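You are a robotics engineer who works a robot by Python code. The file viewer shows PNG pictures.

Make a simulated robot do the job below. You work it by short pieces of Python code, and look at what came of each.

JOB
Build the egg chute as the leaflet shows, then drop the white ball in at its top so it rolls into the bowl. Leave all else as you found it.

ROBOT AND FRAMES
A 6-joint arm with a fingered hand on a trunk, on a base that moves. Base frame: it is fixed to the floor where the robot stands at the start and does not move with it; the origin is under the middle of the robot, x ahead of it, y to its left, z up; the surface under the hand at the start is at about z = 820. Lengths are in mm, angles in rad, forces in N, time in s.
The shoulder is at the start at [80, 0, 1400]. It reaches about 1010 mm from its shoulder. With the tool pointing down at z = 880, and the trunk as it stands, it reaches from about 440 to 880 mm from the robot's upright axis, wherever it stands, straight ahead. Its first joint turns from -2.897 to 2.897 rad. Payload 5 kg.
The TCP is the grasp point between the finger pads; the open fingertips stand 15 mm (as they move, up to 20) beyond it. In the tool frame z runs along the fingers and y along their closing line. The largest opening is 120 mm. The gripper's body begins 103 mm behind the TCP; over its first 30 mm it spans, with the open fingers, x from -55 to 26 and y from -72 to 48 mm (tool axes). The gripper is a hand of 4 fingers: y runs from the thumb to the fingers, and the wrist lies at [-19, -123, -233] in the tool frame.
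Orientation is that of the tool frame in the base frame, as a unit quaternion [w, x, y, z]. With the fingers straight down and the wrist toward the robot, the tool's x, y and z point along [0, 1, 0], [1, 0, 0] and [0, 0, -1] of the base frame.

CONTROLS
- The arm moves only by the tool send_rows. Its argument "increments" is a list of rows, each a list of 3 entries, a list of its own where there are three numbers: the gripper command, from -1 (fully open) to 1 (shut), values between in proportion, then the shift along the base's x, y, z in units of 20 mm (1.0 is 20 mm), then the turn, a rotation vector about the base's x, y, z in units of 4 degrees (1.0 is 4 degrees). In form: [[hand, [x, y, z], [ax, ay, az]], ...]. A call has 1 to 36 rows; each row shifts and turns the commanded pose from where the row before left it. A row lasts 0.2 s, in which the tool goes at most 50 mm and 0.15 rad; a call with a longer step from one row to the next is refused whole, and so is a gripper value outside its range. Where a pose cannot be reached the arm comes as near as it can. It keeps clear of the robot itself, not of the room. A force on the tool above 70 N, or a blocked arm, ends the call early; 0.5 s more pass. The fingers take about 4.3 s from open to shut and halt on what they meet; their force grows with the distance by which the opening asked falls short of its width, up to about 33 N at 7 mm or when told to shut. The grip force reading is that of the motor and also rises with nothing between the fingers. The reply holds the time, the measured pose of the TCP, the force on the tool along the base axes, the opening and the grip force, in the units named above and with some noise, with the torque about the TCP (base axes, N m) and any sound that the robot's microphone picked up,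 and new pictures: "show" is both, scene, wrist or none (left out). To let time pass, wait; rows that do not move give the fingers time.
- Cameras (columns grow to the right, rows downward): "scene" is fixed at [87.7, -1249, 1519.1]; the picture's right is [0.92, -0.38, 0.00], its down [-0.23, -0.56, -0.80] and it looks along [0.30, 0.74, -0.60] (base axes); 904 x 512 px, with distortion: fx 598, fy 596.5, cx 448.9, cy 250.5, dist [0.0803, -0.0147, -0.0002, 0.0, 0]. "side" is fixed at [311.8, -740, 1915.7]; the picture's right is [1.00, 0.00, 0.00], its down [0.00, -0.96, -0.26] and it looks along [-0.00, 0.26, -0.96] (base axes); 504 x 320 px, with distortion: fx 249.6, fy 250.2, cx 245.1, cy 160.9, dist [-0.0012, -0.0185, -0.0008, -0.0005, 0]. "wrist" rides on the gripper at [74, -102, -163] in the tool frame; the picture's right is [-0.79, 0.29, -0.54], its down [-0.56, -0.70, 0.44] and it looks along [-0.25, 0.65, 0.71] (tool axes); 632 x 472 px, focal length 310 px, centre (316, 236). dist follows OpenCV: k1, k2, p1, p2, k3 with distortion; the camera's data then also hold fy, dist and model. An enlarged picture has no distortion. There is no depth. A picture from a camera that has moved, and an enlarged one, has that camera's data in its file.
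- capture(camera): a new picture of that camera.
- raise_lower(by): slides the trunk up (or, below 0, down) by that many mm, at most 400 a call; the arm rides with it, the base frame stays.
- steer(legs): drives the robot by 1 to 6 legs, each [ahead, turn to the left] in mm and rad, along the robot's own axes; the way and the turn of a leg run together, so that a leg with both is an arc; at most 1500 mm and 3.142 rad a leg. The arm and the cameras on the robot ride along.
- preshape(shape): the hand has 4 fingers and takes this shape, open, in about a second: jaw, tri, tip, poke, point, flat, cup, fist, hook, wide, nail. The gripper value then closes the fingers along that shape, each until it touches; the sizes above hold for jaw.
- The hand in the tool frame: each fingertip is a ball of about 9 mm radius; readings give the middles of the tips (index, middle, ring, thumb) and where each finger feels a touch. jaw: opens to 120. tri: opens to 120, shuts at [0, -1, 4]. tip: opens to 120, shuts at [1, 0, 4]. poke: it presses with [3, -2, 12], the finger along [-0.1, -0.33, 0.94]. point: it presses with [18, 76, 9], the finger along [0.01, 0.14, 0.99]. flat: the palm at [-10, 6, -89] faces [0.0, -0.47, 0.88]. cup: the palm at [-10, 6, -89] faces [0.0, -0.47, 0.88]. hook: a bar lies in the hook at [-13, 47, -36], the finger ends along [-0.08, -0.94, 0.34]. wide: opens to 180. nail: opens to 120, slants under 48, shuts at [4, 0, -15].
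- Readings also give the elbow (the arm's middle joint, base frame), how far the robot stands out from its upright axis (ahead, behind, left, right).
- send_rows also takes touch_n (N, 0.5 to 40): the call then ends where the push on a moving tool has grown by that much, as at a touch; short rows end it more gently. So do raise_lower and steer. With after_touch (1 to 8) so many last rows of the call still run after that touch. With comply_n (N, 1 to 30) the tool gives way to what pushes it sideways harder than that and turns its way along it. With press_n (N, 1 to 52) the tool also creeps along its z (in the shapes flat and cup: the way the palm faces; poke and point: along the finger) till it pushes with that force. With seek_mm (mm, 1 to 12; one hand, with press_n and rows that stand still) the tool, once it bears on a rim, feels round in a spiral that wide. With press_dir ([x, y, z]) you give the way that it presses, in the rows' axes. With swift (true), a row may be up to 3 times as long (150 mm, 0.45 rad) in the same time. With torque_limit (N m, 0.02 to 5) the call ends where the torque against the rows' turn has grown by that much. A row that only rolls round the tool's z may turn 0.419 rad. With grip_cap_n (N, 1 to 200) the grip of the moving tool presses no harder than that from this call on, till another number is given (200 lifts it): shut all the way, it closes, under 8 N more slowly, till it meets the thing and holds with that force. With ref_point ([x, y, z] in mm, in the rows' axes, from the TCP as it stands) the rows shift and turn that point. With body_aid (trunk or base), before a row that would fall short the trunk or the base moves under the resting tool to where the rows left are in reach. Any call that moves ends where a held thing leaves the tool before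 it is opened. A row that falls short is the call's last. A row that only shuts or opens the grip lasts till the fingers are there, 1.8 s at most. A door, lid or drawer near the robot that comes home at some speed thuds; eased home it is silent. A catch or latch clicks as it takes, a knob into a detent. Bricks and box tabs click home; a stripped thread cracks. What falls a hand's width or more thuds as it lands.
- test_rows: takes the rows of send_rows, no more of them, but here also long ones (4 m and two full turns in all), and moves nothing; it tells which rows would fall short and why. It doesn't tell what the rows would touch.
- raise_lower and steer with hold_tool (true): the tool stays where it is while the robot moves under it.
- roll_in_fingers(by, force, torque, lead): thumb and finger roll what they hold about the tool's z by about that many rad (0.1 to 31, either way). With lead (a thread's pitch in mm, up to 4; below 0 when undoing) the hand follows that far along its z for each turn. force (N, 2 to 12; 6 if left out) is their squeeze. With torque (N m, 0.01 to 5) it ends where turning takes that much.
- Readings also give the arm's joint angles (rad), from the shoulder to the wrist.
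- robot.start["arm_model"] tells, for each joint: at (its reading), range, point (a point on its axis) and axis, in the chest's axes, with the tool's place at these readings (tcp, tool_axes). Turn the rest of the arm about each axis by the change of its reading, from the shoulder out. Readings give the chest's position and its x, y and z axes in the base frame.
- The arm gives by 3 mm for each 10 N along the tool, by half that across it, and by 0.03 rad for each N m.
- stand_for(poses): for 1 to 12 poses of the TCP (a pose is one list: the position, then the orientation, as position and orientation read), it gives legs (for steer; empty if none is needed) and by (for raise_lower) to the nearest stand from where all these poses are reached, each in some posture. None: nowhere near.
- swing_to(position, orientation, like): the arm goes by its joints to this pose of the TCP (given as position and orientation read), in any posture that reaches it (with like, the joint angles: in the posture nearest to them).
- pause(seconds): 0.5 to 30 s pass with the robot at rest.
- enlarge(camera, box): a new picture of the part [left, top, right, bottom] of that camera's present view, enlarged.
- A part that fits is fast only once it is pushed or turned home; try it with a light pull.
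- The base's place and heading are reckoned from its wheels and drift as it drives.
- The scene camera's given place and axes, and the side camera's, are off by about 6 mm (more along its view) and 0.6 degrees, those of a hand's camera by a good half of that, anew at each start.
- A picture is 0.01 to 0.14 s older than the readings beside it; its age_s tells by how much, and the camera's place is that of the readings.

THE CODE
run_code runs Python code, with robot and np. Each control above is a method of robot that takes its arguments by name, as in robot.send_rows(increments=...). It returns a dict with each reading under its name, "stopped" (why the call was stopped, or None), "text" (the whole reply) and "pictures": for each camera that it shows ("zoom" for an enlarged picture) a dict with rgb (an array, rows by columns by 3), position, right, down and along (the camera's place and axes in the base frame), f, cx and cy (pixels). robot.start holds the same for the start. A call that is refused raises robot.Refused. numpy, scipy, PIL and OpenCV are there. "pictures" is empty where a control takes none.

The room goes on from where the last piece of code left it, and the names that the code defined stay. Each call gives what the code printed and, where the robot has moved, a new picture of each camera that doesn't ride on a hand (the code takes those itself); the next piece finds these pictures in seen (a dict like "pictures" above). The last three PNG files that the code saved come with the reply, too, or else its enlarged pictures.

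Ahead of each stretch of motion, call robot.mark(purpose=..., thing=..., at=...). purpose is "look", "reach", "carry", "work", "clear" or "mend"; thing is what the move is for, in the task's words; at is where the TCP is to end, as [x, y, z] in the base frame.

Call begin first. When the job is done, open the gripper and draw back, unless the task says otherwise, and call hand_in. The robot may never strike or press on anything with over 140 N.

Request:
begin()

```text
The code runs in /workdir/runs/start0.
clock: 0.0
position: [475.2, -286.7, 1047.1]
orientation: [0.0, 0.707, 0.707, 0.0]
force: [0.1, 0.1, 0.3]
wrist_torque: [0.03, -0.01, 0.03]
finger_gap: 119.7
gripper_force: 0.0
shape: jaw
fingertips: [[7.5, 68.2, 4.0], [-14.4, 69.8, 5.5], [-36.2, 69.5, 0.4], [0.2, -68.5, 2.3]]
joint angles: [0.84, 0.349, 0.0, 2.154, 0.51, -1.984, -0.506]
elbow: [199.4, -130.1, 1031.1]
trunk travel left (down, up): [-679.0, 161.0]
robot x, y, heading: [-4.8, 1.8, 0.001]
stands out: [568.0, 296.0, 338.0, 359.0]
chest position: [0.5, -0.2, 1398.7]
chest axes: [[1.0, 0.0, -0.0001], [0.0, 1.0, 0.0001], [0.0001, -0.0001, 1.0]]
at 0 s; pictures: scene, side
```

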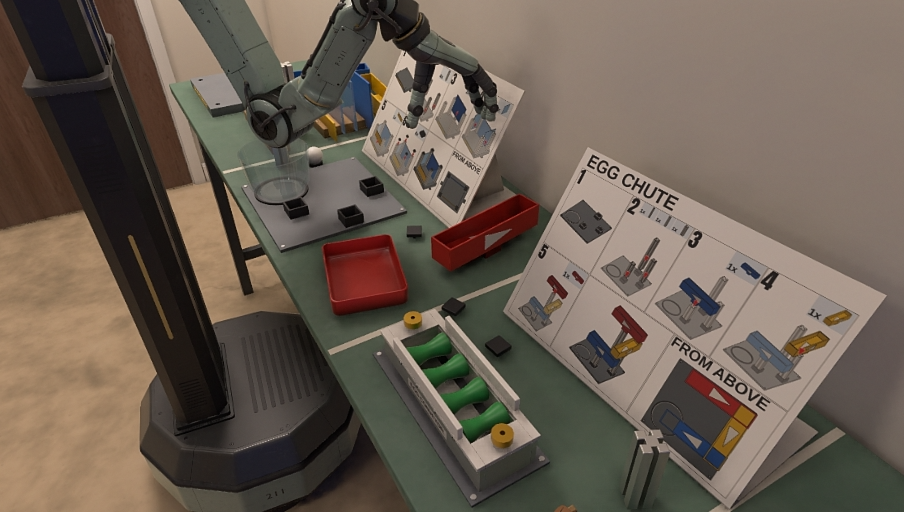

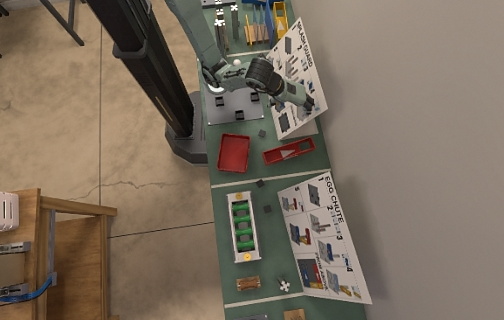

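```python
print(robot.start.keys())
print(robot.start['text'])
print(robot.start['arm_model'])
from PIL import Image
def save(p,name):
    Image.fromarray(np.asarray(p['rgb']).astype(np.uint8)).save(name)
def zoom(cam,box,name):
    r=robot.enlarge(camera=cam,box=box)
    p=r['pictures']['zoom']
    save(p,name)
    return p
z1=zoom('scene',[500,140,890,510],'z1.png')
z2=zoom('scene',[550,160,720,310],'z2.png')
z3=zoom('scene',[620,330,790,490],'z3.png')
print({k:(v if k!='rgb' else v.shape) for k,v in z1.items()})
```

```text
dict_keys(['stopped', 'text', 'clock', 'position', 'orientation', 'force', 'wrist_torque', 'finger_gap', 'gripper_force', 'shape', 'fingertips', 'joint angles', 'elbow', 'trunk travel left (down, up)', 'robot x, y, heading', 'stands out', 'chest position', 'chest axes', 'pictures', 'arm_model'])
clock: 0.0
position: [475.2, -286.7, 1047.1]
orientation: [0.0, 0.707, 0.707, 0.0]
force: [0.1, 0.1, 0.3]
wrist_torque: [0.03, -0.01, 0.03]
finger_gap: 119.7
gripper_force: 0.0
shape: jaw
fingertips: [[7.5, 68.2, 4.0], [-14.4, 69.8, 5.5], [-36.2, 69.5, 0.4], [0.2, -68.5, 2.3]]
joint angles: [0.84, 0.349, 0.0, 2.154, 0.51, -1.984, -0.506]
elbow: [199.4, -130.1, 1031.1]
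trunk travel left (down, up): [-679.0, 161.0]
robot x, y, heading: [-4.8, 1.8, 0.001]
stands out: [568.0, 296.0, 338.0, 359.0]
chest position: [0.5, -0.2, 1398.7]
chest axes: [[1.0, 0.0, -0.0001], [0.0, 1.0, 0.0001], [0.0001, -0.0001, 1.0]]
{'at': [0.83915, 0.34872, 0.0, 2.15426, 0.51033, -1.98426, -0.50597], 'range': [[-2.86234, 2.86234], [-1.15192, 2.16421], [0.0, 0.0], [0.03491, 2.56563], [-2.86234, 2.86234], [-2.00713, 2.00713], [-3.00197, 3.00197]], 'point': [[79.9, 0.2, 105.1], [79.9, 0.1, 0.1], [107.8, -30.9, -114.7], [197.2, -130.5, -369.3], [261.2, -201.8, -305.0], [353.2, -304.3, -119.4], [395.4, -304.4, -175.3]], 'axis': [[0.0001, -0.0001, -1.0], [-0.7441, -0.668, 0.0], [0.0, 0.0, 0.0], [-0.7441, -0.668, 0.0], [0.3981, -0.4434, 0.8031], [-0.3873, -0.8748, -0.2911], [0.6016, -0.0005, -0.7988]], 'slides': [False, False, False, False, False, False, False], 'tcp': [476.1, -285.0, -352.5], 'tool_axes': [[0.0001, 1.0, -0.0005], [1.0, -0.0001, -0.0003], [-0.0003, -0.0005, -1.0]]}
{'position': array([   87.7, -1249. ,  1519.1]), 'right': array([ 0.9242, -0.3818,  0.    ]), 'down': array([-0.2301, -0.557 , -0.798 ]), 'along': array([ 0.3047,  0.7375, -0.6027]), 'f': 836.0, 'cx': 264.6, 'cy': 154.3, 'age_s': 0.042, 'rgb': (513, 904, 3)}
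at 0 s; pictures: z1.png, z2.png, z3.png
```

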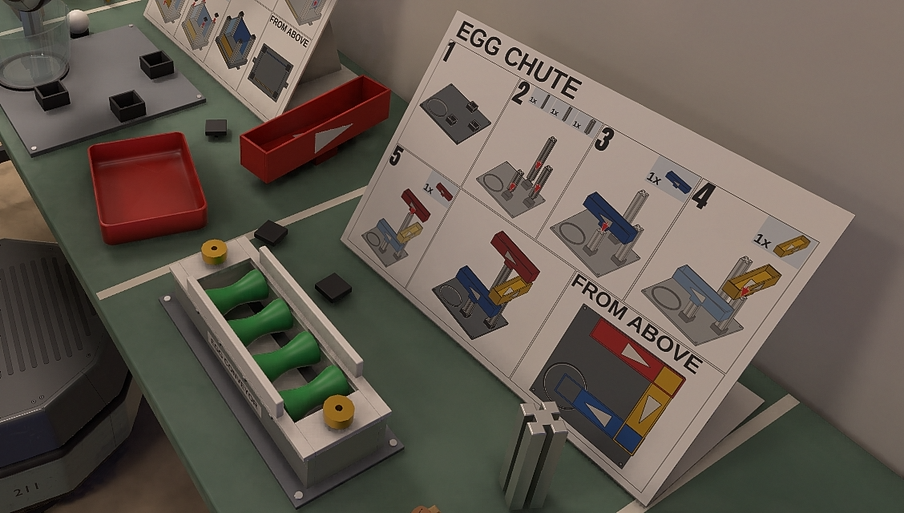

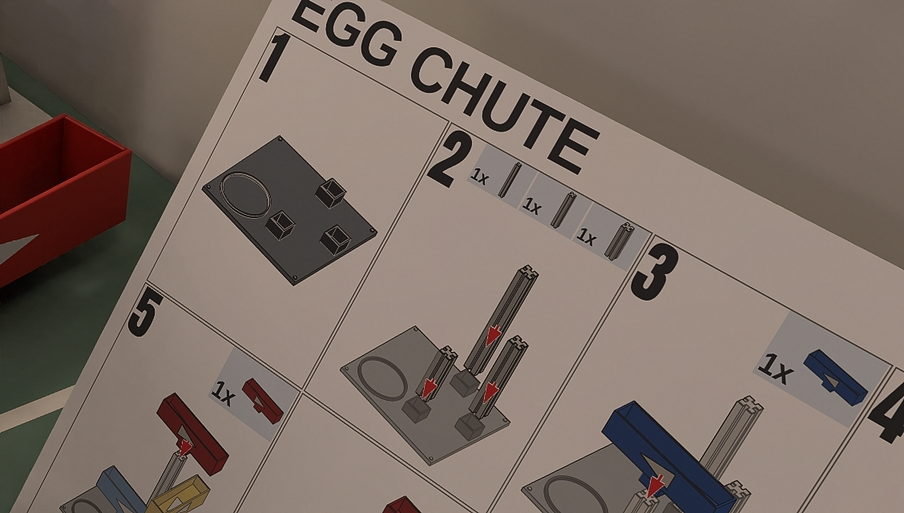

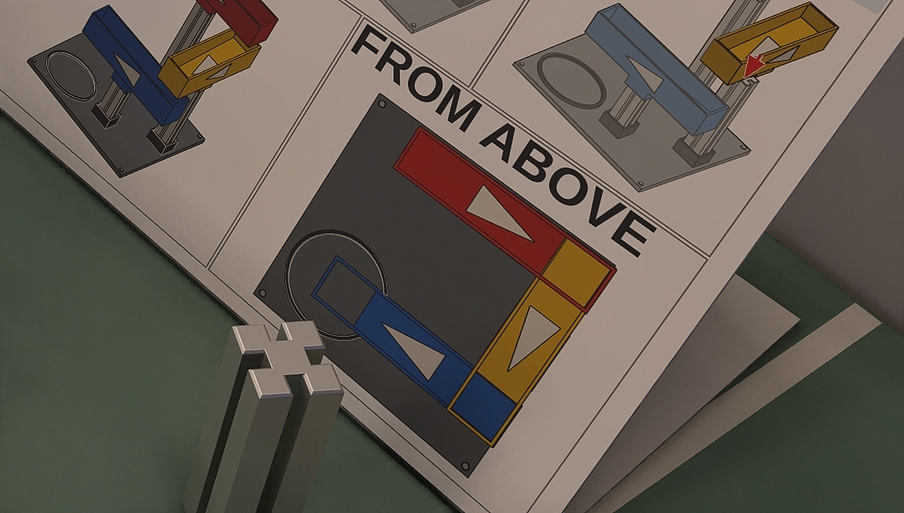

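```python
z1=zoom('scene',[505,250,675,400],'z1.png')
z2=zoom('scene',[650,240,870,400],'z2.png')
z3=zoom('scene',[220,50,430,260],'z3.png')
```

```text
at 0 s; pictures: z1.png, z2.png, z3.png
```

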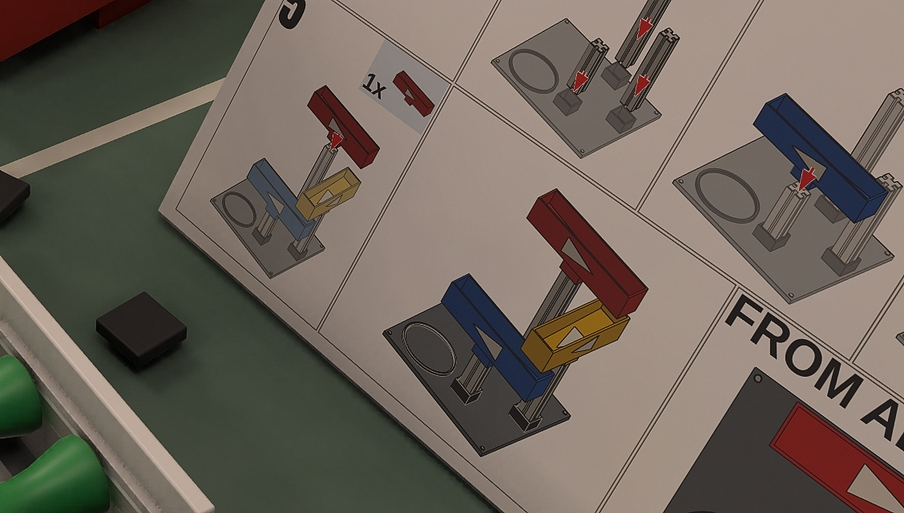

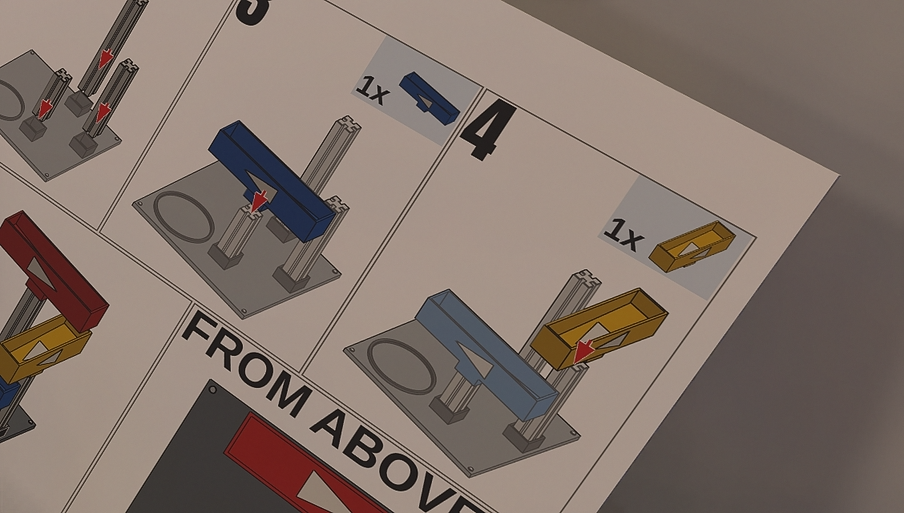

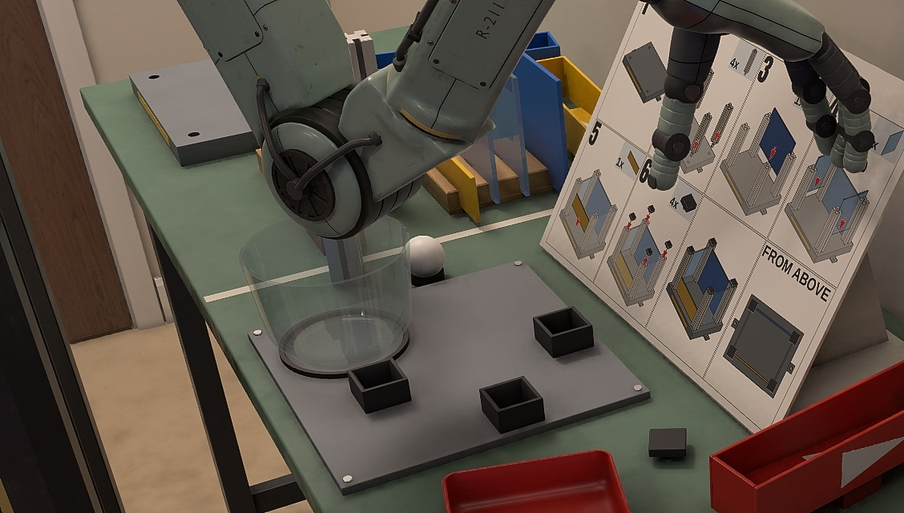

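```python
z1=zoom('side',[190,0,310,76],'z1.png')
z2=zoom('side',[195,70,335,185],'z2.png')
z3=zoom('side',[200,220,360,320],'z3.png')
```

```text
at 0 s; pictures: z1.png, z2.png, z3.png
```

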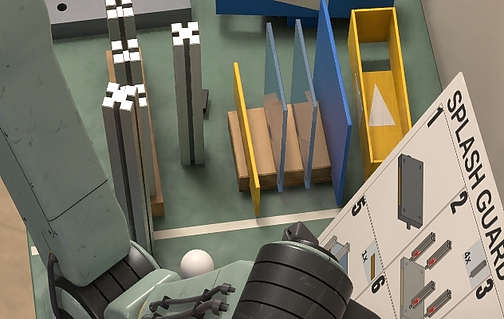

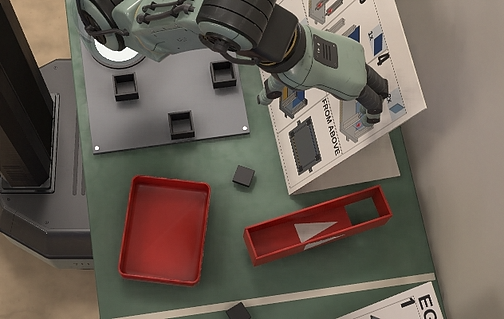

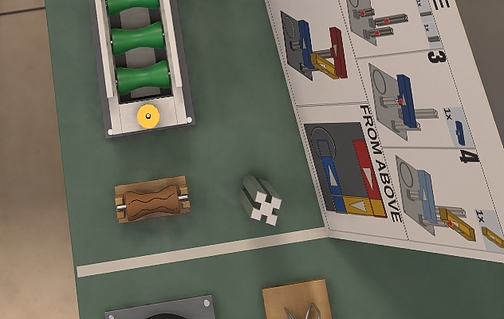

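```python
import cv2
from scipy.spatial.transform import Rotation as R
np.set_printoptions(precision=2,suppress=True)
def cap(cam,name=None):
    r=robot.capture(camera=cam)
    p=r['pictures'][cam]
    if name: save(p,name)
    return p
def ray(p,u,v):
    f=p['f']; fy=p.get('fy',f)
    if p.get('dist') is not None:
        K=np.array([[f,0,p['cx']],[0,fy,p['cy']],[0,0,1.]])
        x,y=cv2.undistortPoints(np.array([[[u,v]]],float),K,np.array(p['dist'],float))[0,0]
    else:
        x=(u-p['cx'])/f; y=(v-p['cy'])/fy
    d=np.array(p['right'])*x+np.array(p['down'])*y+np.array(p['along'])
    return np.array(p['position'],float), d/np.linalg.norm(d)
def onz(p,u,v,z):
    o,d=ray(p,u,v); return o+d*(z-o[2])/d[2]
def proj(p,P):
    P=np.atleast_2d(P)-np.array(p['position'])
    M=np.array([p['right'],p['down'],p['along']])
    c=P@M.T
    f=p['f']; fy=p.get('fy',f)
    K=np.array([[f,0,p['cx']],[0,fy,p['cy']],[0,0,1.]])
    d=np.array(p['dist'],float) if p.get('dist') is not None else np.zeros(5)
    return cv2.projectPoints(c.astype(float),np.zeros(3),np.zeros(3),K,d)[0][:,0]
def tri(*obs):
    A=np.zeros((3,3));b=np.zeros(3);rs=[]
    for p,u,v in obs:
        o,d=ray(p,u,v);M=np.eye(3)-np.outer(d,d);A+=M;b+=M@o;rs.append((o,M))
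    X=np.linalg.solve(A,b)
    return X,[round(float(np.linalg.norm(M@(X-o))),1) for o,M in rs]
w0=cap('wrist','w.png'); sc0=cap('scene'); sd0=cap('side')
for p in (w0,sc0,sd0): print({k:(v if k!='rgb' else v.shape) for k,v in p.items()})
Image.fromarray(sd0['rgb']).resize((1512,960),Image.LANCZOS).save('sd.png')
za=zoom('side',[195,0,279,53],'z1.png')
```

```text
{'position': array([ 374.2, -211.5, 1211. ]), 'right': array([ 0.29, -0.79,  0.54]), 'down': array([-0.7 , -0.56, -0.44]), 'along': array([ 0.65, -0.25, -0.71]), 'f': 310.0, 'cx': 316.0, 'cy': 236.0, 'age_s': 0.02, 'rgb': (472, 632, 3)}
{'position': array([   87.7, -1249. ,  1519.1]), 'right': array([ 0.92, -0.38,  0.  ]), 'down': array([-0.23, -0.56, -0.8 ]), 'along': array([ 0.3 ,  0.74, -0.6 ]), 'f': 598.0, 'cx': 448.9, 'cy': 250.5, 'fy': 596.5, 'dist': array([ 0.08, -0.01, -0.  ,  0.  ,  0.  ]), 'model': 'radial', 'age_s': 0.042, 'rgb': (512, 904, 3)}
{'position': array([ 311.8, -740. , 1915.7]), 'right': array([1., 0., 0.]), 'down': array([ 0.  , -0.96, -0.26]), 'along': array([-0.  ,  0.26, -0.96]), 'f': 249.6, 'cx': 245.1, 'cy': 160.9, 'fy': 250.2, 'dist': array([-0.  , -0.02, -0.  , -0.  ,  0.  ]), 'model': 'radial', 'age_s': 0.044, 'rgb': (320, 504, 3)}
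at 0 s; pictures: w.png, sd.png, z1.png
```

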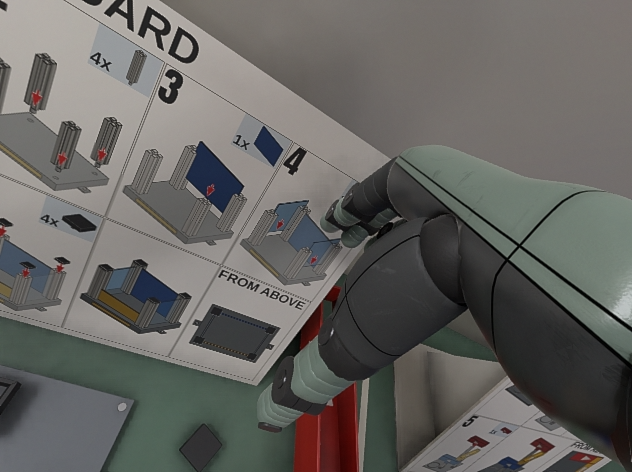

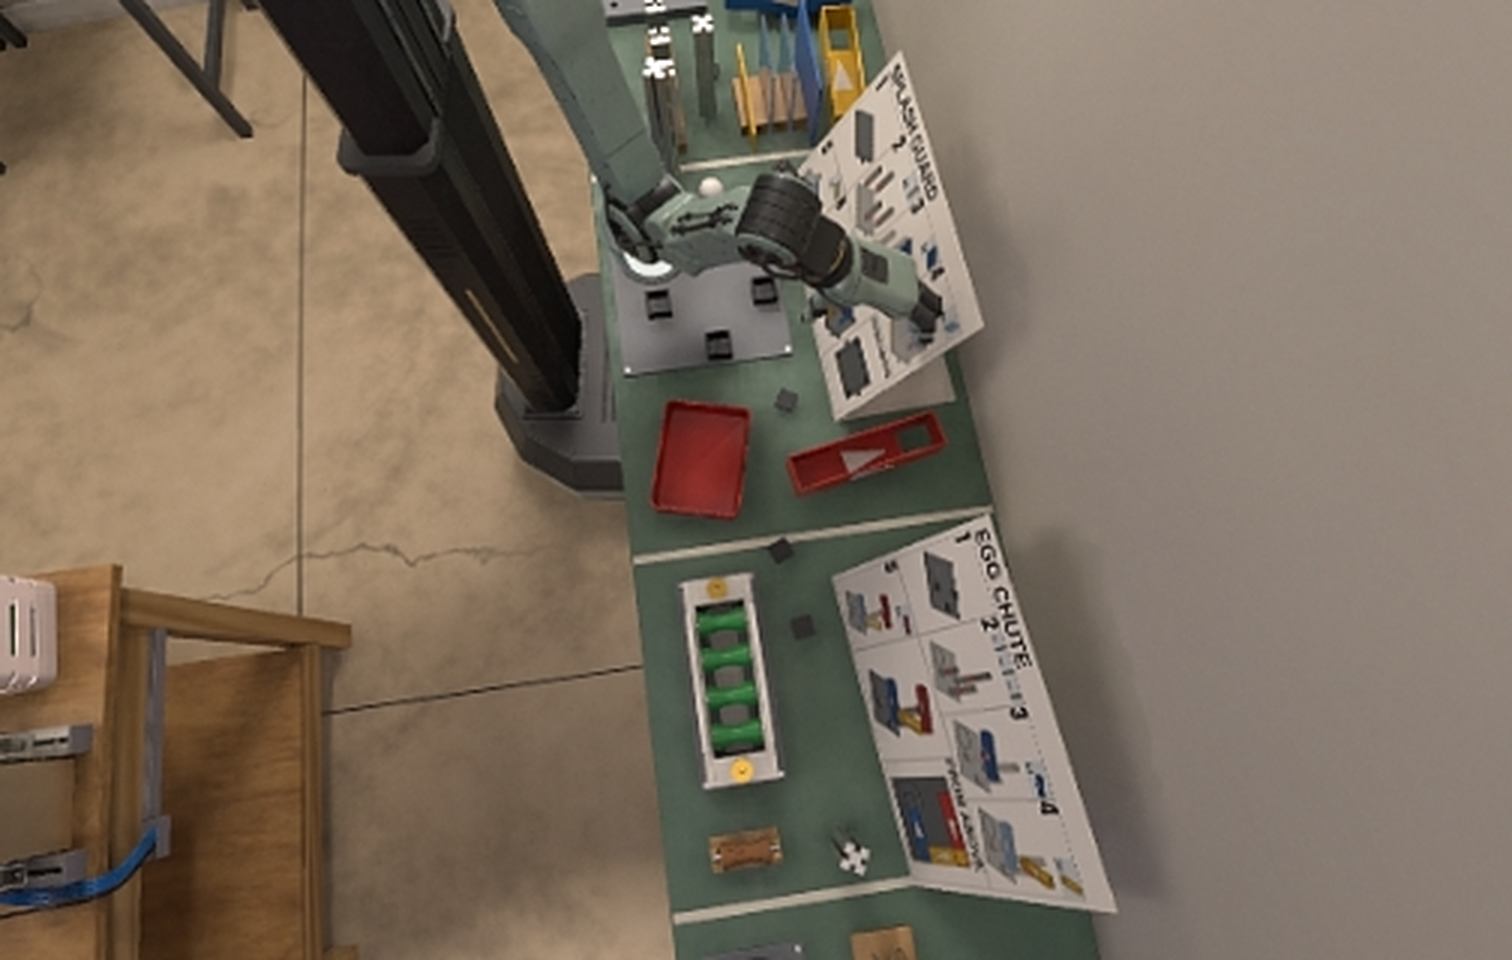

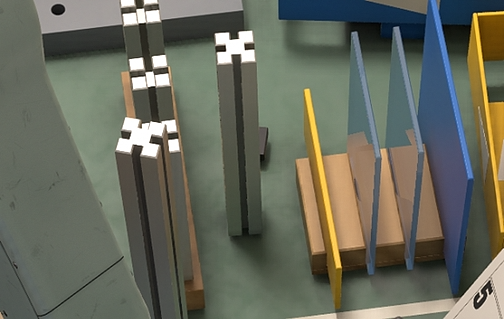

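```python
def big(p,name,k=2):
    im=Image.fromarray(np.asarray(p['rgb']).astype(np.uint8)); im.resize((im.width*k,im.height*k),Image.BICUBIC).save(name)
zA=zoom('scene',[262,160,412,255],'z1.png')
zB=zoom('side',[195,78,279,131],'z2.png'); big(zB,'z2.png')
zC=zoom('side',[195,30,279,83],'z3.png'); big(zC,'z3.png')
```

```text
at 0 s; pictures: z1.png, z2.png, z3.png
```

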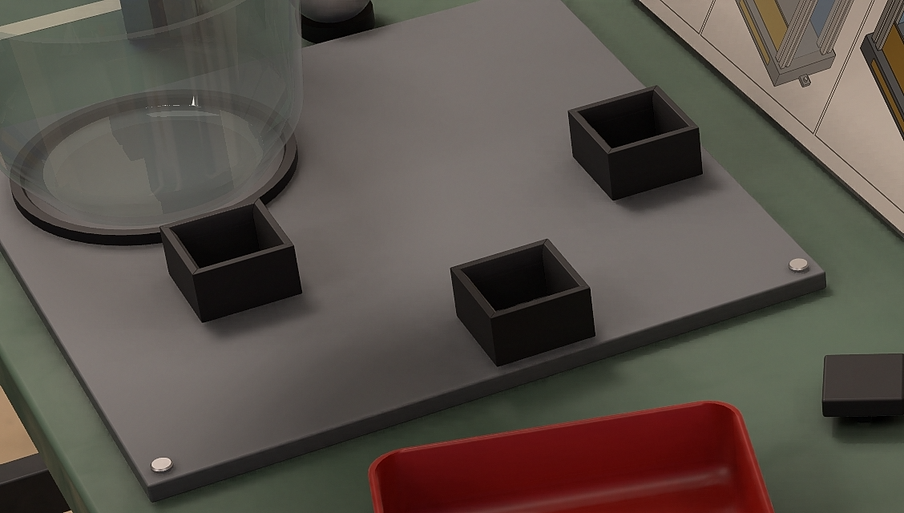

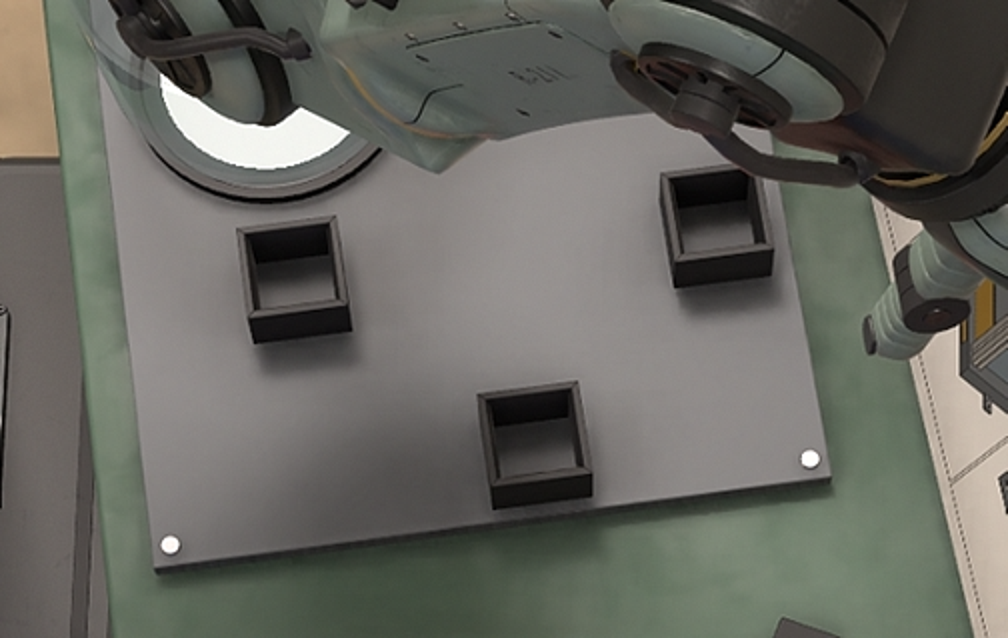

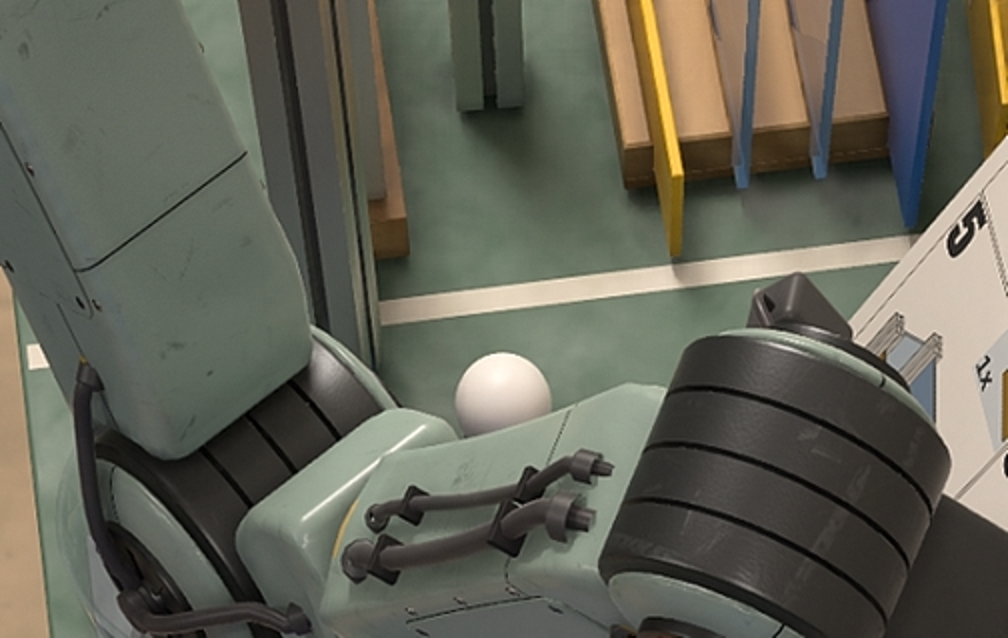

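```python
def h(u,v): return ((u+0.5)/2-0.5,(v+0.5)/2-0.5)
pairs={'rivL':((162,463),(170,544)),'rivR':((798,263),(810,458)),
'A1':((160,229),(236,228)),'A2':((260,199),(337,215)),'A3':((294,246),(349,302)),'A4':((192,276),(246,316)),
'B1':((450,268),(477,393)),'B2':((548,239),(579,380)),'B3':((590,288),(592,472)),'B4':((491,318),(488,485)),
'C1':((568,111),(660,173)),'C2':((657,86),(759,161)),'C3':((699,127),(774,248)),'C4':((608,153),(674,260)),
'Ab3':((302,292),(353,331)),'Ab4':((202,322),(253,344)),'Bb3':((595,335),(593,497)),'Bb4':((498,365),(492,510)),'Cb3':((703,174),(773,276)),'Cb4':((614,199),(675,289))}
PT={}
for k,(a,b) in pairs.items():
    X,e=tri((zA,*a),(zB,*h(*b))); PT[k]=X; print(k,X,e)
for s in 'ABC': print(s,np.mean([PT[s+str(i)] for i in range(1,5)],0))
zD=zoom('scene',[570,420,720,511],'z1.png')
zE=zoom('side',[240,258,324,311],'z2.png'); big(zE,'z2.png')
zF=zoom('scene',[255,50,405,140],'z3.png')
```

```text
rivL [ 144.8  -256.49  821.8 ] [3.6, 3.6]
rivR [ 399.07 -220.84  823.37] [4.8, 4.8]
A1 [ 169.37 -128.56  841.04] [4.0, 4.0]
A2 [ 209.71 -123.44  842.21] [4.0, 4.0]
A3 [ 215.21 -161.49  841.39] [3.9, 3.9]
A4 [ 174.67 -167.72  841.53] [4.0, 4.0]
B1 [ 266.7  -201.89  842.73] [4.2, 4.2]
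B2 [ 306.79 -196.31  842.73] [4.2, 4.2]
B3 [ 312.14 -235.85  842.81] [4.4, 4.4]
B4 [ 271.95 -241.61  843.14] [4.7, 4.7]
C1 [ 339.61 -105.74  843.55] [4.8, 4.8]
C2 [ 379.35 -100.43  843.69] [4.8, 4.8]
C3 [ 385.01 -139.72  844.21] [5.0, 5.0]
C4 [ 345.14 -144.87  844.01] [5.0, 5.0]
Ab3 [ 215.16 -163.54  821.28] [3.8, 3.8]
Ab4 [ 175.09 -169.24  821.12] [3.9, 3.9]
Bb3 [ 312.26 -236.57  821.63] [4.2, 4.2]
Bb4 [ 272.49 -242.42  822.05] [4.4, 4.4]
Cb3 [ 385.58 -139.45  821.5 ] [4.7, 4.7]
Cb4 [ 345.8  -145.89  822.64] [4.7, 4.7]
A [ 192.24 -145.3   841.54]
B [ 289.4  -218.91  842.85]
C [ 362.28 -122.69  843.87]
at 0 s; pictures: z1.png, z2.png, z3.png
```

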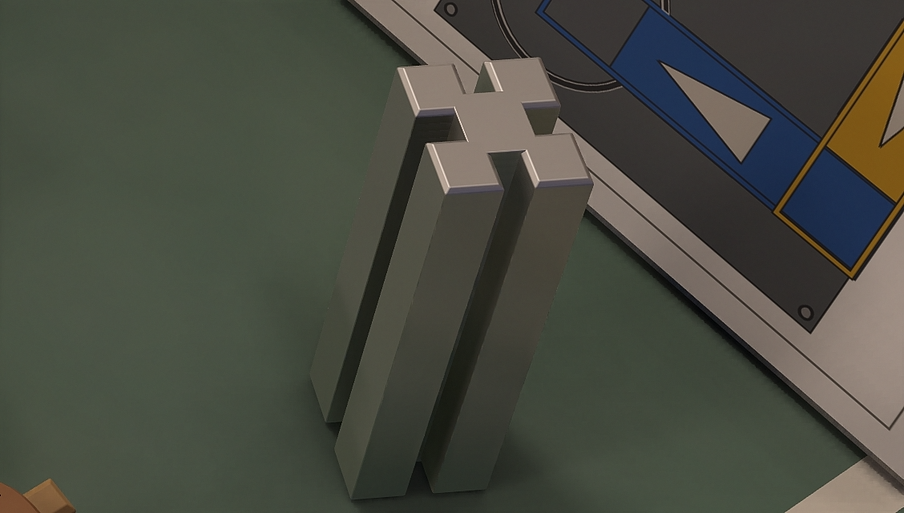

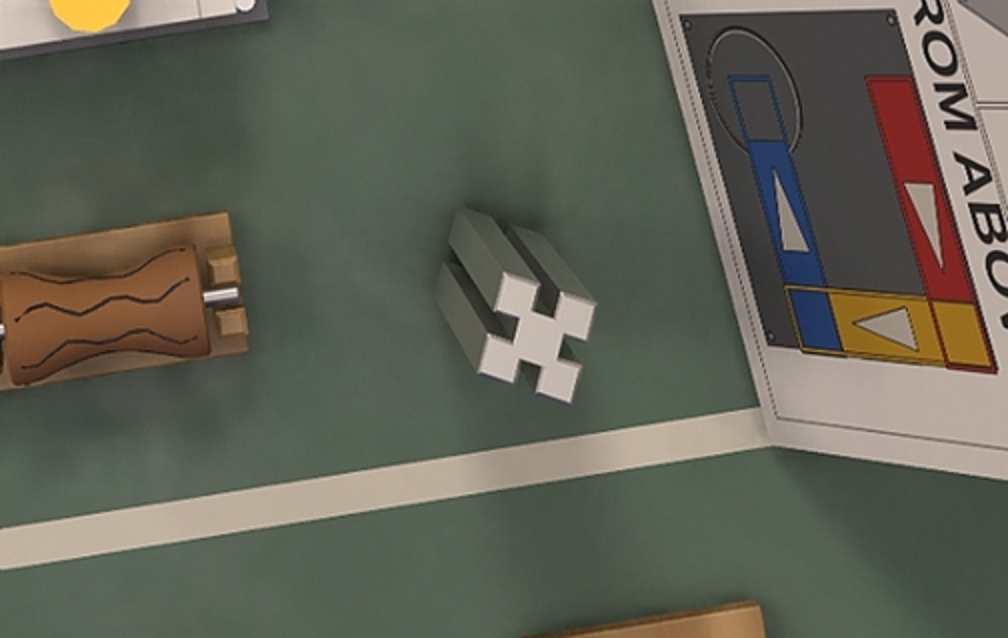

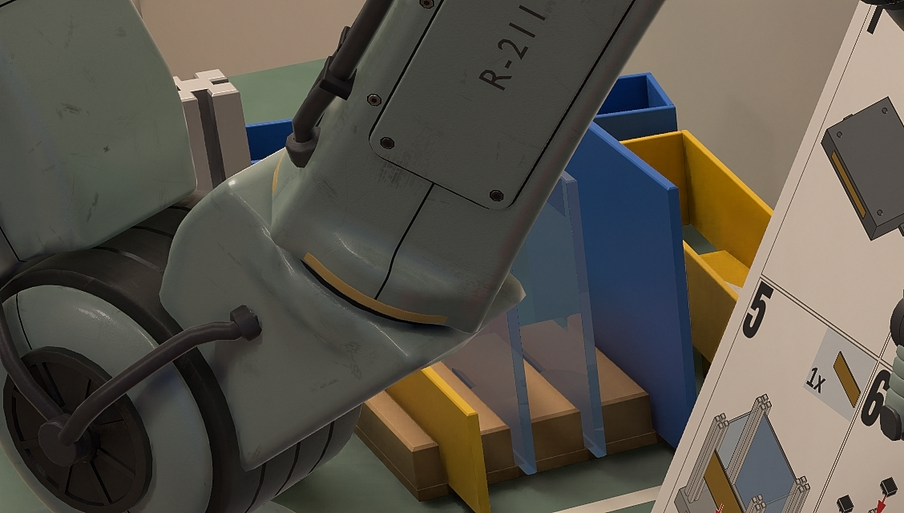

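```python
pairs={'s1':((398,67),(502,271)),'s2':((542,57),(598,301)),'s3':((594,183),(573,404)),'s4':((446,194),(476,373))}
for k,(a,b) in pairs.items():
    X,e=tri((zD,*a),(zE,*h(*b))); PT[k]=X; print(k,X,e)
print(onz(zD,352,499,814),onz(zD,487,489,814),onz(zD,310,378,814))
zG=zoom('scene',[410,185,560,275],'z1.png')
zH=zoom('side',[248,122,332,175],'z2.png'); big(zH,'z2.png')
zI=zoom('side',[0,0,252,160],'z3.png'); big(zI,'z3.png')
```

```text
s1 [ 451.37 -923.48  921.44] [5.4, 5.4]
s2 [ 480.86 -932.38  920.72] [5.8, 5.8]
s3 [ 471.77 -961.1   920.12] [5.5, 5.5]
s4 [ 442.33 -952.15  920.69] [5.3, 5.3]
[ 444.65 -957.86  814.  ] [ 473.59 -967.28  814.  ] [ 453.26 -929.87  814.  ]
at 0 s; pictures: z1.png, z2.png, z3.png
```

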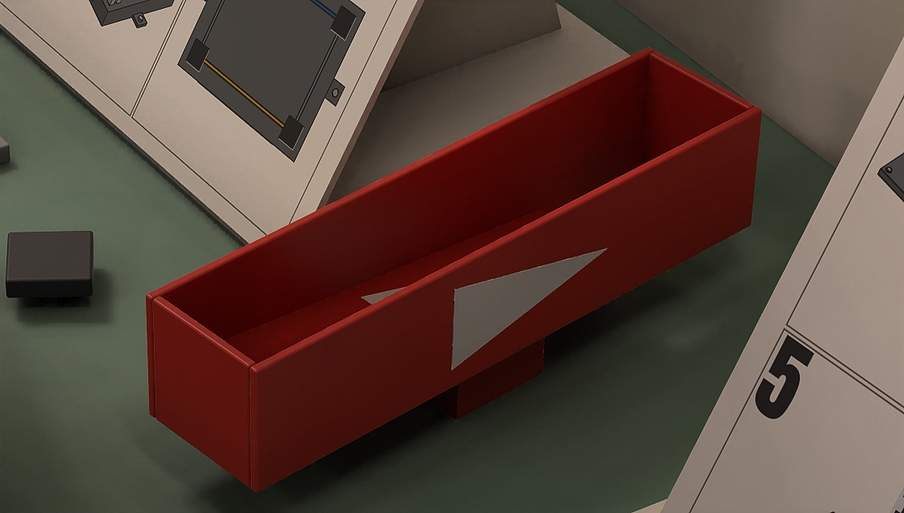

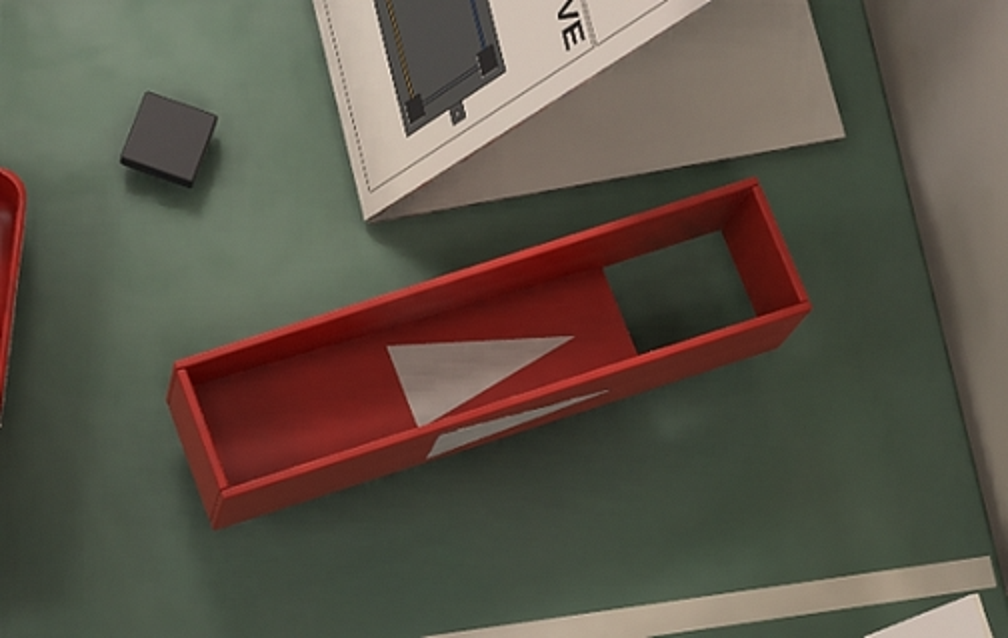

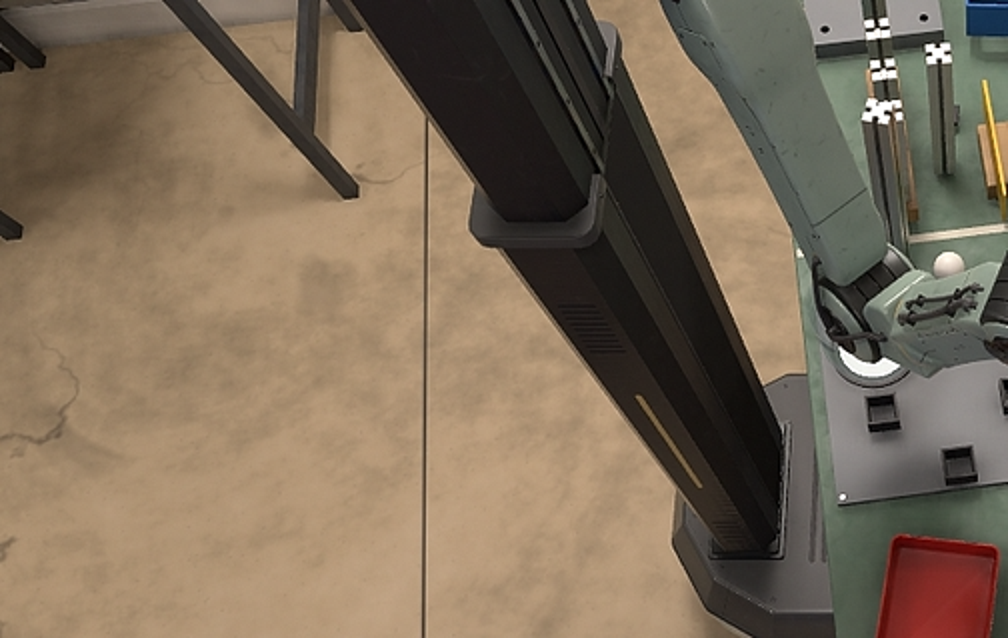

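```python
zJ=zoom('scene',[380,55,530,140],'z1.png')
zK=zoom('side',[252,70,336,123],'z2.png'); big(zK,'z2.png')
zL=zoom('side',[228,0,312,53],'z3.png'); big(zL,'z3.png')
def Rq(q): return R.from_quat([q[1],q[2],q[3],q[0]]).as_matrix()
def qR(M):
    q=R.from_matrix(M).as_quat(); return [q[3],q[0],q[1],q[2]]
st=robot.start
tips=np.array(st['position'])+np.array(st['fingertips'])@Rq(st['orientation']).T
print(tips,proj(zJ,tips),proj(zK,tips)*2)
```

```text
[[ 543.4 -279.2 1043.1]
 [ 545.  -301.1 1041.6]
 [ 544.7 -322.9 1046.7]
 [ 406.7 -286.5 1044.8]] [[576.76 337.14]
 [610.48 367.97]
 [640.17 380.49]
 [174.87 413.25]] [[636.44 427.45]
 [644.67 491.53]
 [651.9  546.81]
 [213.25 445.4 ]]
at 0 s; pictures: z1.png, z2.png, z3.png
```

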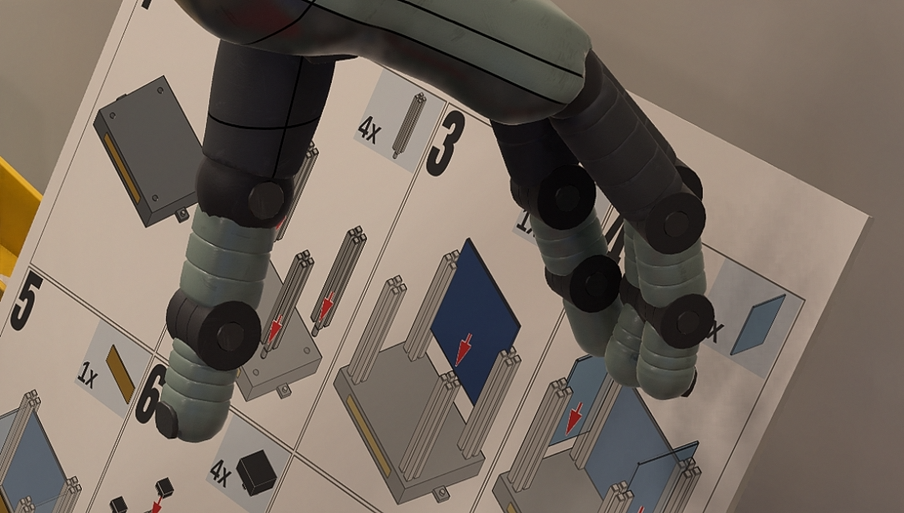

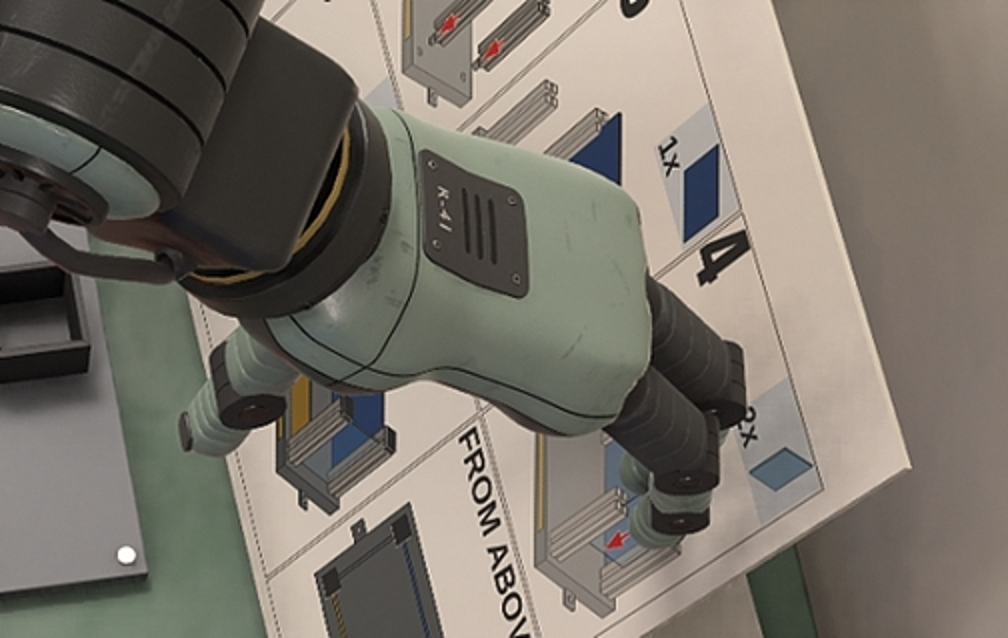

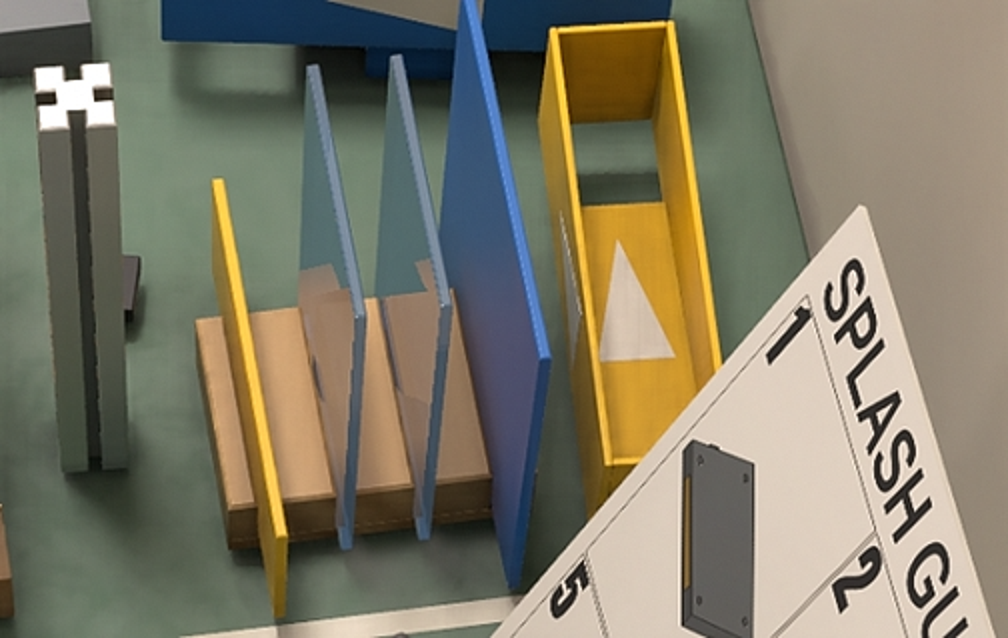

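```python
from scipy.optimize import least_squares
OBS=[]   # (name, pic, cam, u, v, sigma, stand)
KNOWN={} # name -> (xyz, sigma, stand)
SAMEZ=[] ; DIST=[]
def tag(p,cam,stand=0): p['cam']=cam; p['stand']=stand; return p
for p in (zA,zD,zF,zG,zJ,sc0): tag(p,'scene')
for p in (zB,zC,zE,zH,zI,zK,zL,sd0,za): tag(p,'side')
tag(w0,'wrist',0)
def ob(n,p,u,v,s=1.5): OBS.append((n,p,u,v,s))
pairs={'rivL':((162,463),(170,544)),'rivR':((798,263),(810,458)),
'A1':((160,229),(236,228)),'A2':((260,199),(337,215)),'A3':((294,246),(349,302)),'A4':((192,276),(246,316)),
'B1':((450,268),(477,393)),'B2':((548,239),(579,380)),'B3':((590,288),(592,472)),'B4':((491,318),(488,485)),
'C1':((568,111),(660,173)),'C2':((657,86),(759,161)),'C3':((699,127),(774,248)),'C4':((608,153),(674,260)),
'Ab3':((302,292),(353,331)),'Ab4':((202,322),(253,344)),'Bb3':((595,335),(593,497)),'Bb4':((498,365),(492,510)),'Cb3':((703,174),(773,276)),'Cb4':((614,199),(675,289))}
for k,(a,b) in pairs.items(): ob(k,zA,*a); ob(k,zB,*h(*b),1.0)
for k,(a,b) in {'s1':((398,67),(502,271)),'s2':((542,57),(598,301)),'s3':((594,183),(573,404)),'s4':((446,194),(476,373))}.items(): ob(k,zD,*a); ob(k,zE,*h(*b),1.0)
for k,(a,b) in {'r1':((147,295),(175,361)),'r2':((650,47),(758,178)),'r3':((761,110),(811,308)),'r4':((257,371),(222,499)),'rb4':((257,493),(216,529)),'rb3':((752,224),(778,349)),
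  'cap1':((8,233),(146,92)),'cap2':((92,231),(217,116)),'cap3':((93,279),(191,182)),'cap4':((7,281),(120,157))}.items(): ob(k,zG,*a); ob(k,zH,*h(*b),1.0)
ob('th0',zJ,196,415,3); ob('th0',zK,*h(208,432),2); KNOWN['th0']=(tips[3],1.0,0)
ob('ri0',zJ,666,372,4); KNOWN['ri0']=(tips[2],1.5,0)
ob('L1tr',zJ,869,214); ob('L1tr',zK,*h(906,468),1)
ob('rivR',w0,121.5,407,0.7)
for k,uv in {'cap1':(179,451),'cap2':(203,423),'cap3':(222,444)}.items(): ob(k,w0,*uv,0.8)
# far end
for k,(a,b) in {'y2':((686,131),(671,21)),'bp1':((674,187),(545,360)),'bp0':((673,447),(514,590)),'yp1':((472,415),(281,538)),'m2':((222,70),(110,63)),'m3':((240,93),(115,124)),'cp1':((529,473),(346,548)),'cp2':((599,456),(423,539))}.items(): ob(k,zF,*a,2); ob(k,zL,*h(*b),1.0)
SAMEZ+= [([s+str(i) for s in 'ABC' for i in range(1,5)],0.3),(['rivL','rivR'],0.3),(['Ab3','Ab4','Bb3','Bb4','Cb3','Cb4'],0.5),(['s1','s2','s3','s4'],0.3),(['r1','r2','r3','r4'],0.5)]
CAL={'scene':np.zeros(6),'side':np.zeros(6),'wrist':np.zeros(6)}
STANDS={0:np.zeros(3)}; STPOS={0:np.zeros(2)}
def standT(k,sv=None):
    s=(sv or STANDS)[k]; Rz=R.from_rotvec([0,0,s[2]]).as_matrix(); c=np.r_[STPOS[k],0]
    return Rz, c-Rz@c+np.r_[s[:2],0]    # true = Rz@odo + t
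def corr(p,cal=None,sv=None):
    c=(cal or CAL)[p['cam']]; M=np.array([p['right'],p['down'],p['along']],float).T
    pos=np.array(p['position'],float)+M@c[:3]; M=M@R.from_rotvec(c[3:]).as_matrix()
    if p['cam']=='wrist':
        Rz,t=standT(p['stand'],sv); pos=Rz@pos+t; M=Rz@M
    q=dict(p); q.update(position=pos,right=M[:,0],down=M[:,1],along=M[:,2]); return q
def normxy(p,u,v):
    o,d=ray(p,u,v); c=np.array([p['right'],p['down'],p['along']])@d; return c[:2]/c[2]
def BA(verbose=True):
    names=sorted({o[0] for o in OBS}); 
    names=[n for n in names if n in KNOWN or sum(o[0]==n for o in OBS)>1]
    idx={n:i for i,n in enumerate(names)}
    obs=[o for o in OBS if o[0] in idx]
    pics=[];pi=[]
    for o in obs:
        for j,p in enumerate(pics):
            if p is o[1]: pi.append(j);break
        else: pics.append(o[1]); pi.append(len(pics)-1)
    pi=np.array(pi); ni=np.array([idx[o[0]] for o in obs]); xy=np.array([normxy(*o[1:4]) for o in obs]); w=np.array([o[1]['f']/o[4] for o in obs])
    sk=[k for k in STANDS if k!=0]
    X0=[KNOWN[n][0] if n in KNOWN else tri(*[(corr(o[1]),o[2],o[3]) for o in obs if o[0]==n])[0] for n in names]
    x0=np.r_[CAL['scene'],CAL['side'],CAL['wrist'],np.ravel([STANDS[k] for k in sk]),np.ravel(X0)]
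    n0=18+3*len(sk)
    sg=np.r_[[4,4,7,.007,.007,.007]*2,[2,2,3.5,.004,.004,.004],[15,15,.02]*len(sk)]
    def un(x):
        cal={'scene':x[:6],'side':x[6:12],'wrist':x[12:18]}; sv={0:np.zeros(3)}
        for i,k in enumerate(sk): sv[k]=x[18+3*i:21+3*i]
        return cal,sv,x[n0:].reshape(-1,3)
    def res(x):
        cal,sv,X=un(x); cs=[corr(p,cal,sv) for p in pics]
        P=np.array([c['position'] for c in cs])[pi]; M=np.array([[c['right'],c['down'],c['along']] for c in cs])[pi]
        c=np.einsum('nij,nj->ni',M,X[ni]-P)
        r=[((c[:,:2]/c[:,2:]-xy)*w[:,None]).ravel(),x[:n0]/sg]
        for n,(k,s,stn) in KNOWN.items():
            if n in idx:
                Rz,t=standT(stn,sv); r.append((X[idx[n]]-(Rz@k+t))/s)
        for g,s in SAMEZ:
            z=X[[idx[n] for n in g if n in idx],2]
            if len(z): r.append((z-z.mean())/s)
        for a,b,d,s in DIST: r.append([(np.linalg.norm(X[idx[a]]-X[idx[b]])-d)/s])
        return np.concatenate(r)
    s=least_squares(res,x0,x_scale=np.r_[sg,np.ones(3*len(names))*3],loss='soft_l1',f_scale=2,max_nfev=30)
    cal,sv,X=un(s.x); CAL.update(cal); STANDS.update(sv)
    for n in names: PT[n]=X[idx[n]]
    r=np.linalg.norm(s.fun[:2*len(obs)].reshape(-1,2),axis=1)
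    if verbose:
        for k,c in CAL.items(): print(k,c[:3],np.degrees(c[3:]))
        for k in sk: print('stand',k,STANDS[k][:2],np.degrees(STANDS[k][2]))
        print('rms',np.sqrt(np.mean(r**2)),[(o[0],o[1]['cam'],round(e,1)) for o,e in zip(obs,r) if e>2.5])
BA()
for n in sorted(PT): print(n,PT[n])
```

```text
scene [-0.78  0.28  6.39] [ 0.06 -0.33  0.23]
side [ 2.11  0.05 -3.35] [-0.29 -0.13  0.18]
wrist [-1.13  1.02 -4.68] [-0.14 -0.11  0.03]
rms 1.1498662320325537 [('bp0', 'scene', np.float64(9.4)), ('bp0', 'side', np.float64(3.9))]
A1 [ 166.85 -137.85  849.33]
A2 [ 206.76 -131.85  849.38]
A3 [ 212.15 -170.32  849.34]
A4 [ 172.1  -176.27  849.36]
Ab3 [ 211.99 -171.83  828.88]
Ab4 [ 172.38 -177.5   828.88]
B1 [ 263.23 -209.42  849.4 ]
B2 [ 302.91 -204.01  849.39]
B3 [ 308.26 -243.21  849.4 ]
B4 [ 268.64 -248.57  849.42]
Bb3 [ 308.14 -244.29  828.88]
Bb4 [ 268.93 -249.72  828.96]
C1 [ 335.66 -113.57  849.41]
C2 [ 375.02 -108.29  849.41]
C3 [ 380.79 -146.88  849.44]
C4 [ 341.26 -152.04  849.44]
Cb3 [ 380.78 -148.31  828.79]
Cb4 [ 341.62 -153.69  828.95]
L1tr [ 613.47 -321.5  1086.99]
bp0 [440.95 137.2  841.25]
bp1 [445.55 147.   957.59]
cap1 [ 381.29 -297.61  833.67]
cap2 [ 409.28 -307.34  833.16]
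cap3 [ 399.32 -335.12  833.49]
cap4 [ 371.49 -324.66  833.44]
cp1 [373.5  170.23 826.73]
cp2 [407.09 174.56 826.83]
m2 [277.21 246.36 999.85]
m3 [279.37 218.35 998.87]
r1 [ 386.62 -424.64  889.7 ]
r2 [ 601.36 -355.02  889.91]
r3 [ 617.14 -405.33  889.8 ]
r4 [ 402.85 -475.7   889.96]
rb3 [ 617.38 -406.32  843.34]
rb4 [ 403.54 -474.43  841.04]
ri0 [ 545.55 -322.86 1047.62]
rivL [ 142.35 -264.51  830.27]
rivR [ 394.24 -228.95  830.31]
s1 [ 445.1  -925.51  929.93]
s2 [ 473.94 -934.53  929.81]
s3 [ 464.6  -962.88  929.8 ]
s4 [ 435.87 -953.91  929.91]
th0 [ 406.68 -286.75 1044.45]
y2 [515.18 386.19 889.42]
yp1 [344.26 134.1  875.93]
at 0 s; pictures: none, as the robot has not moved
```

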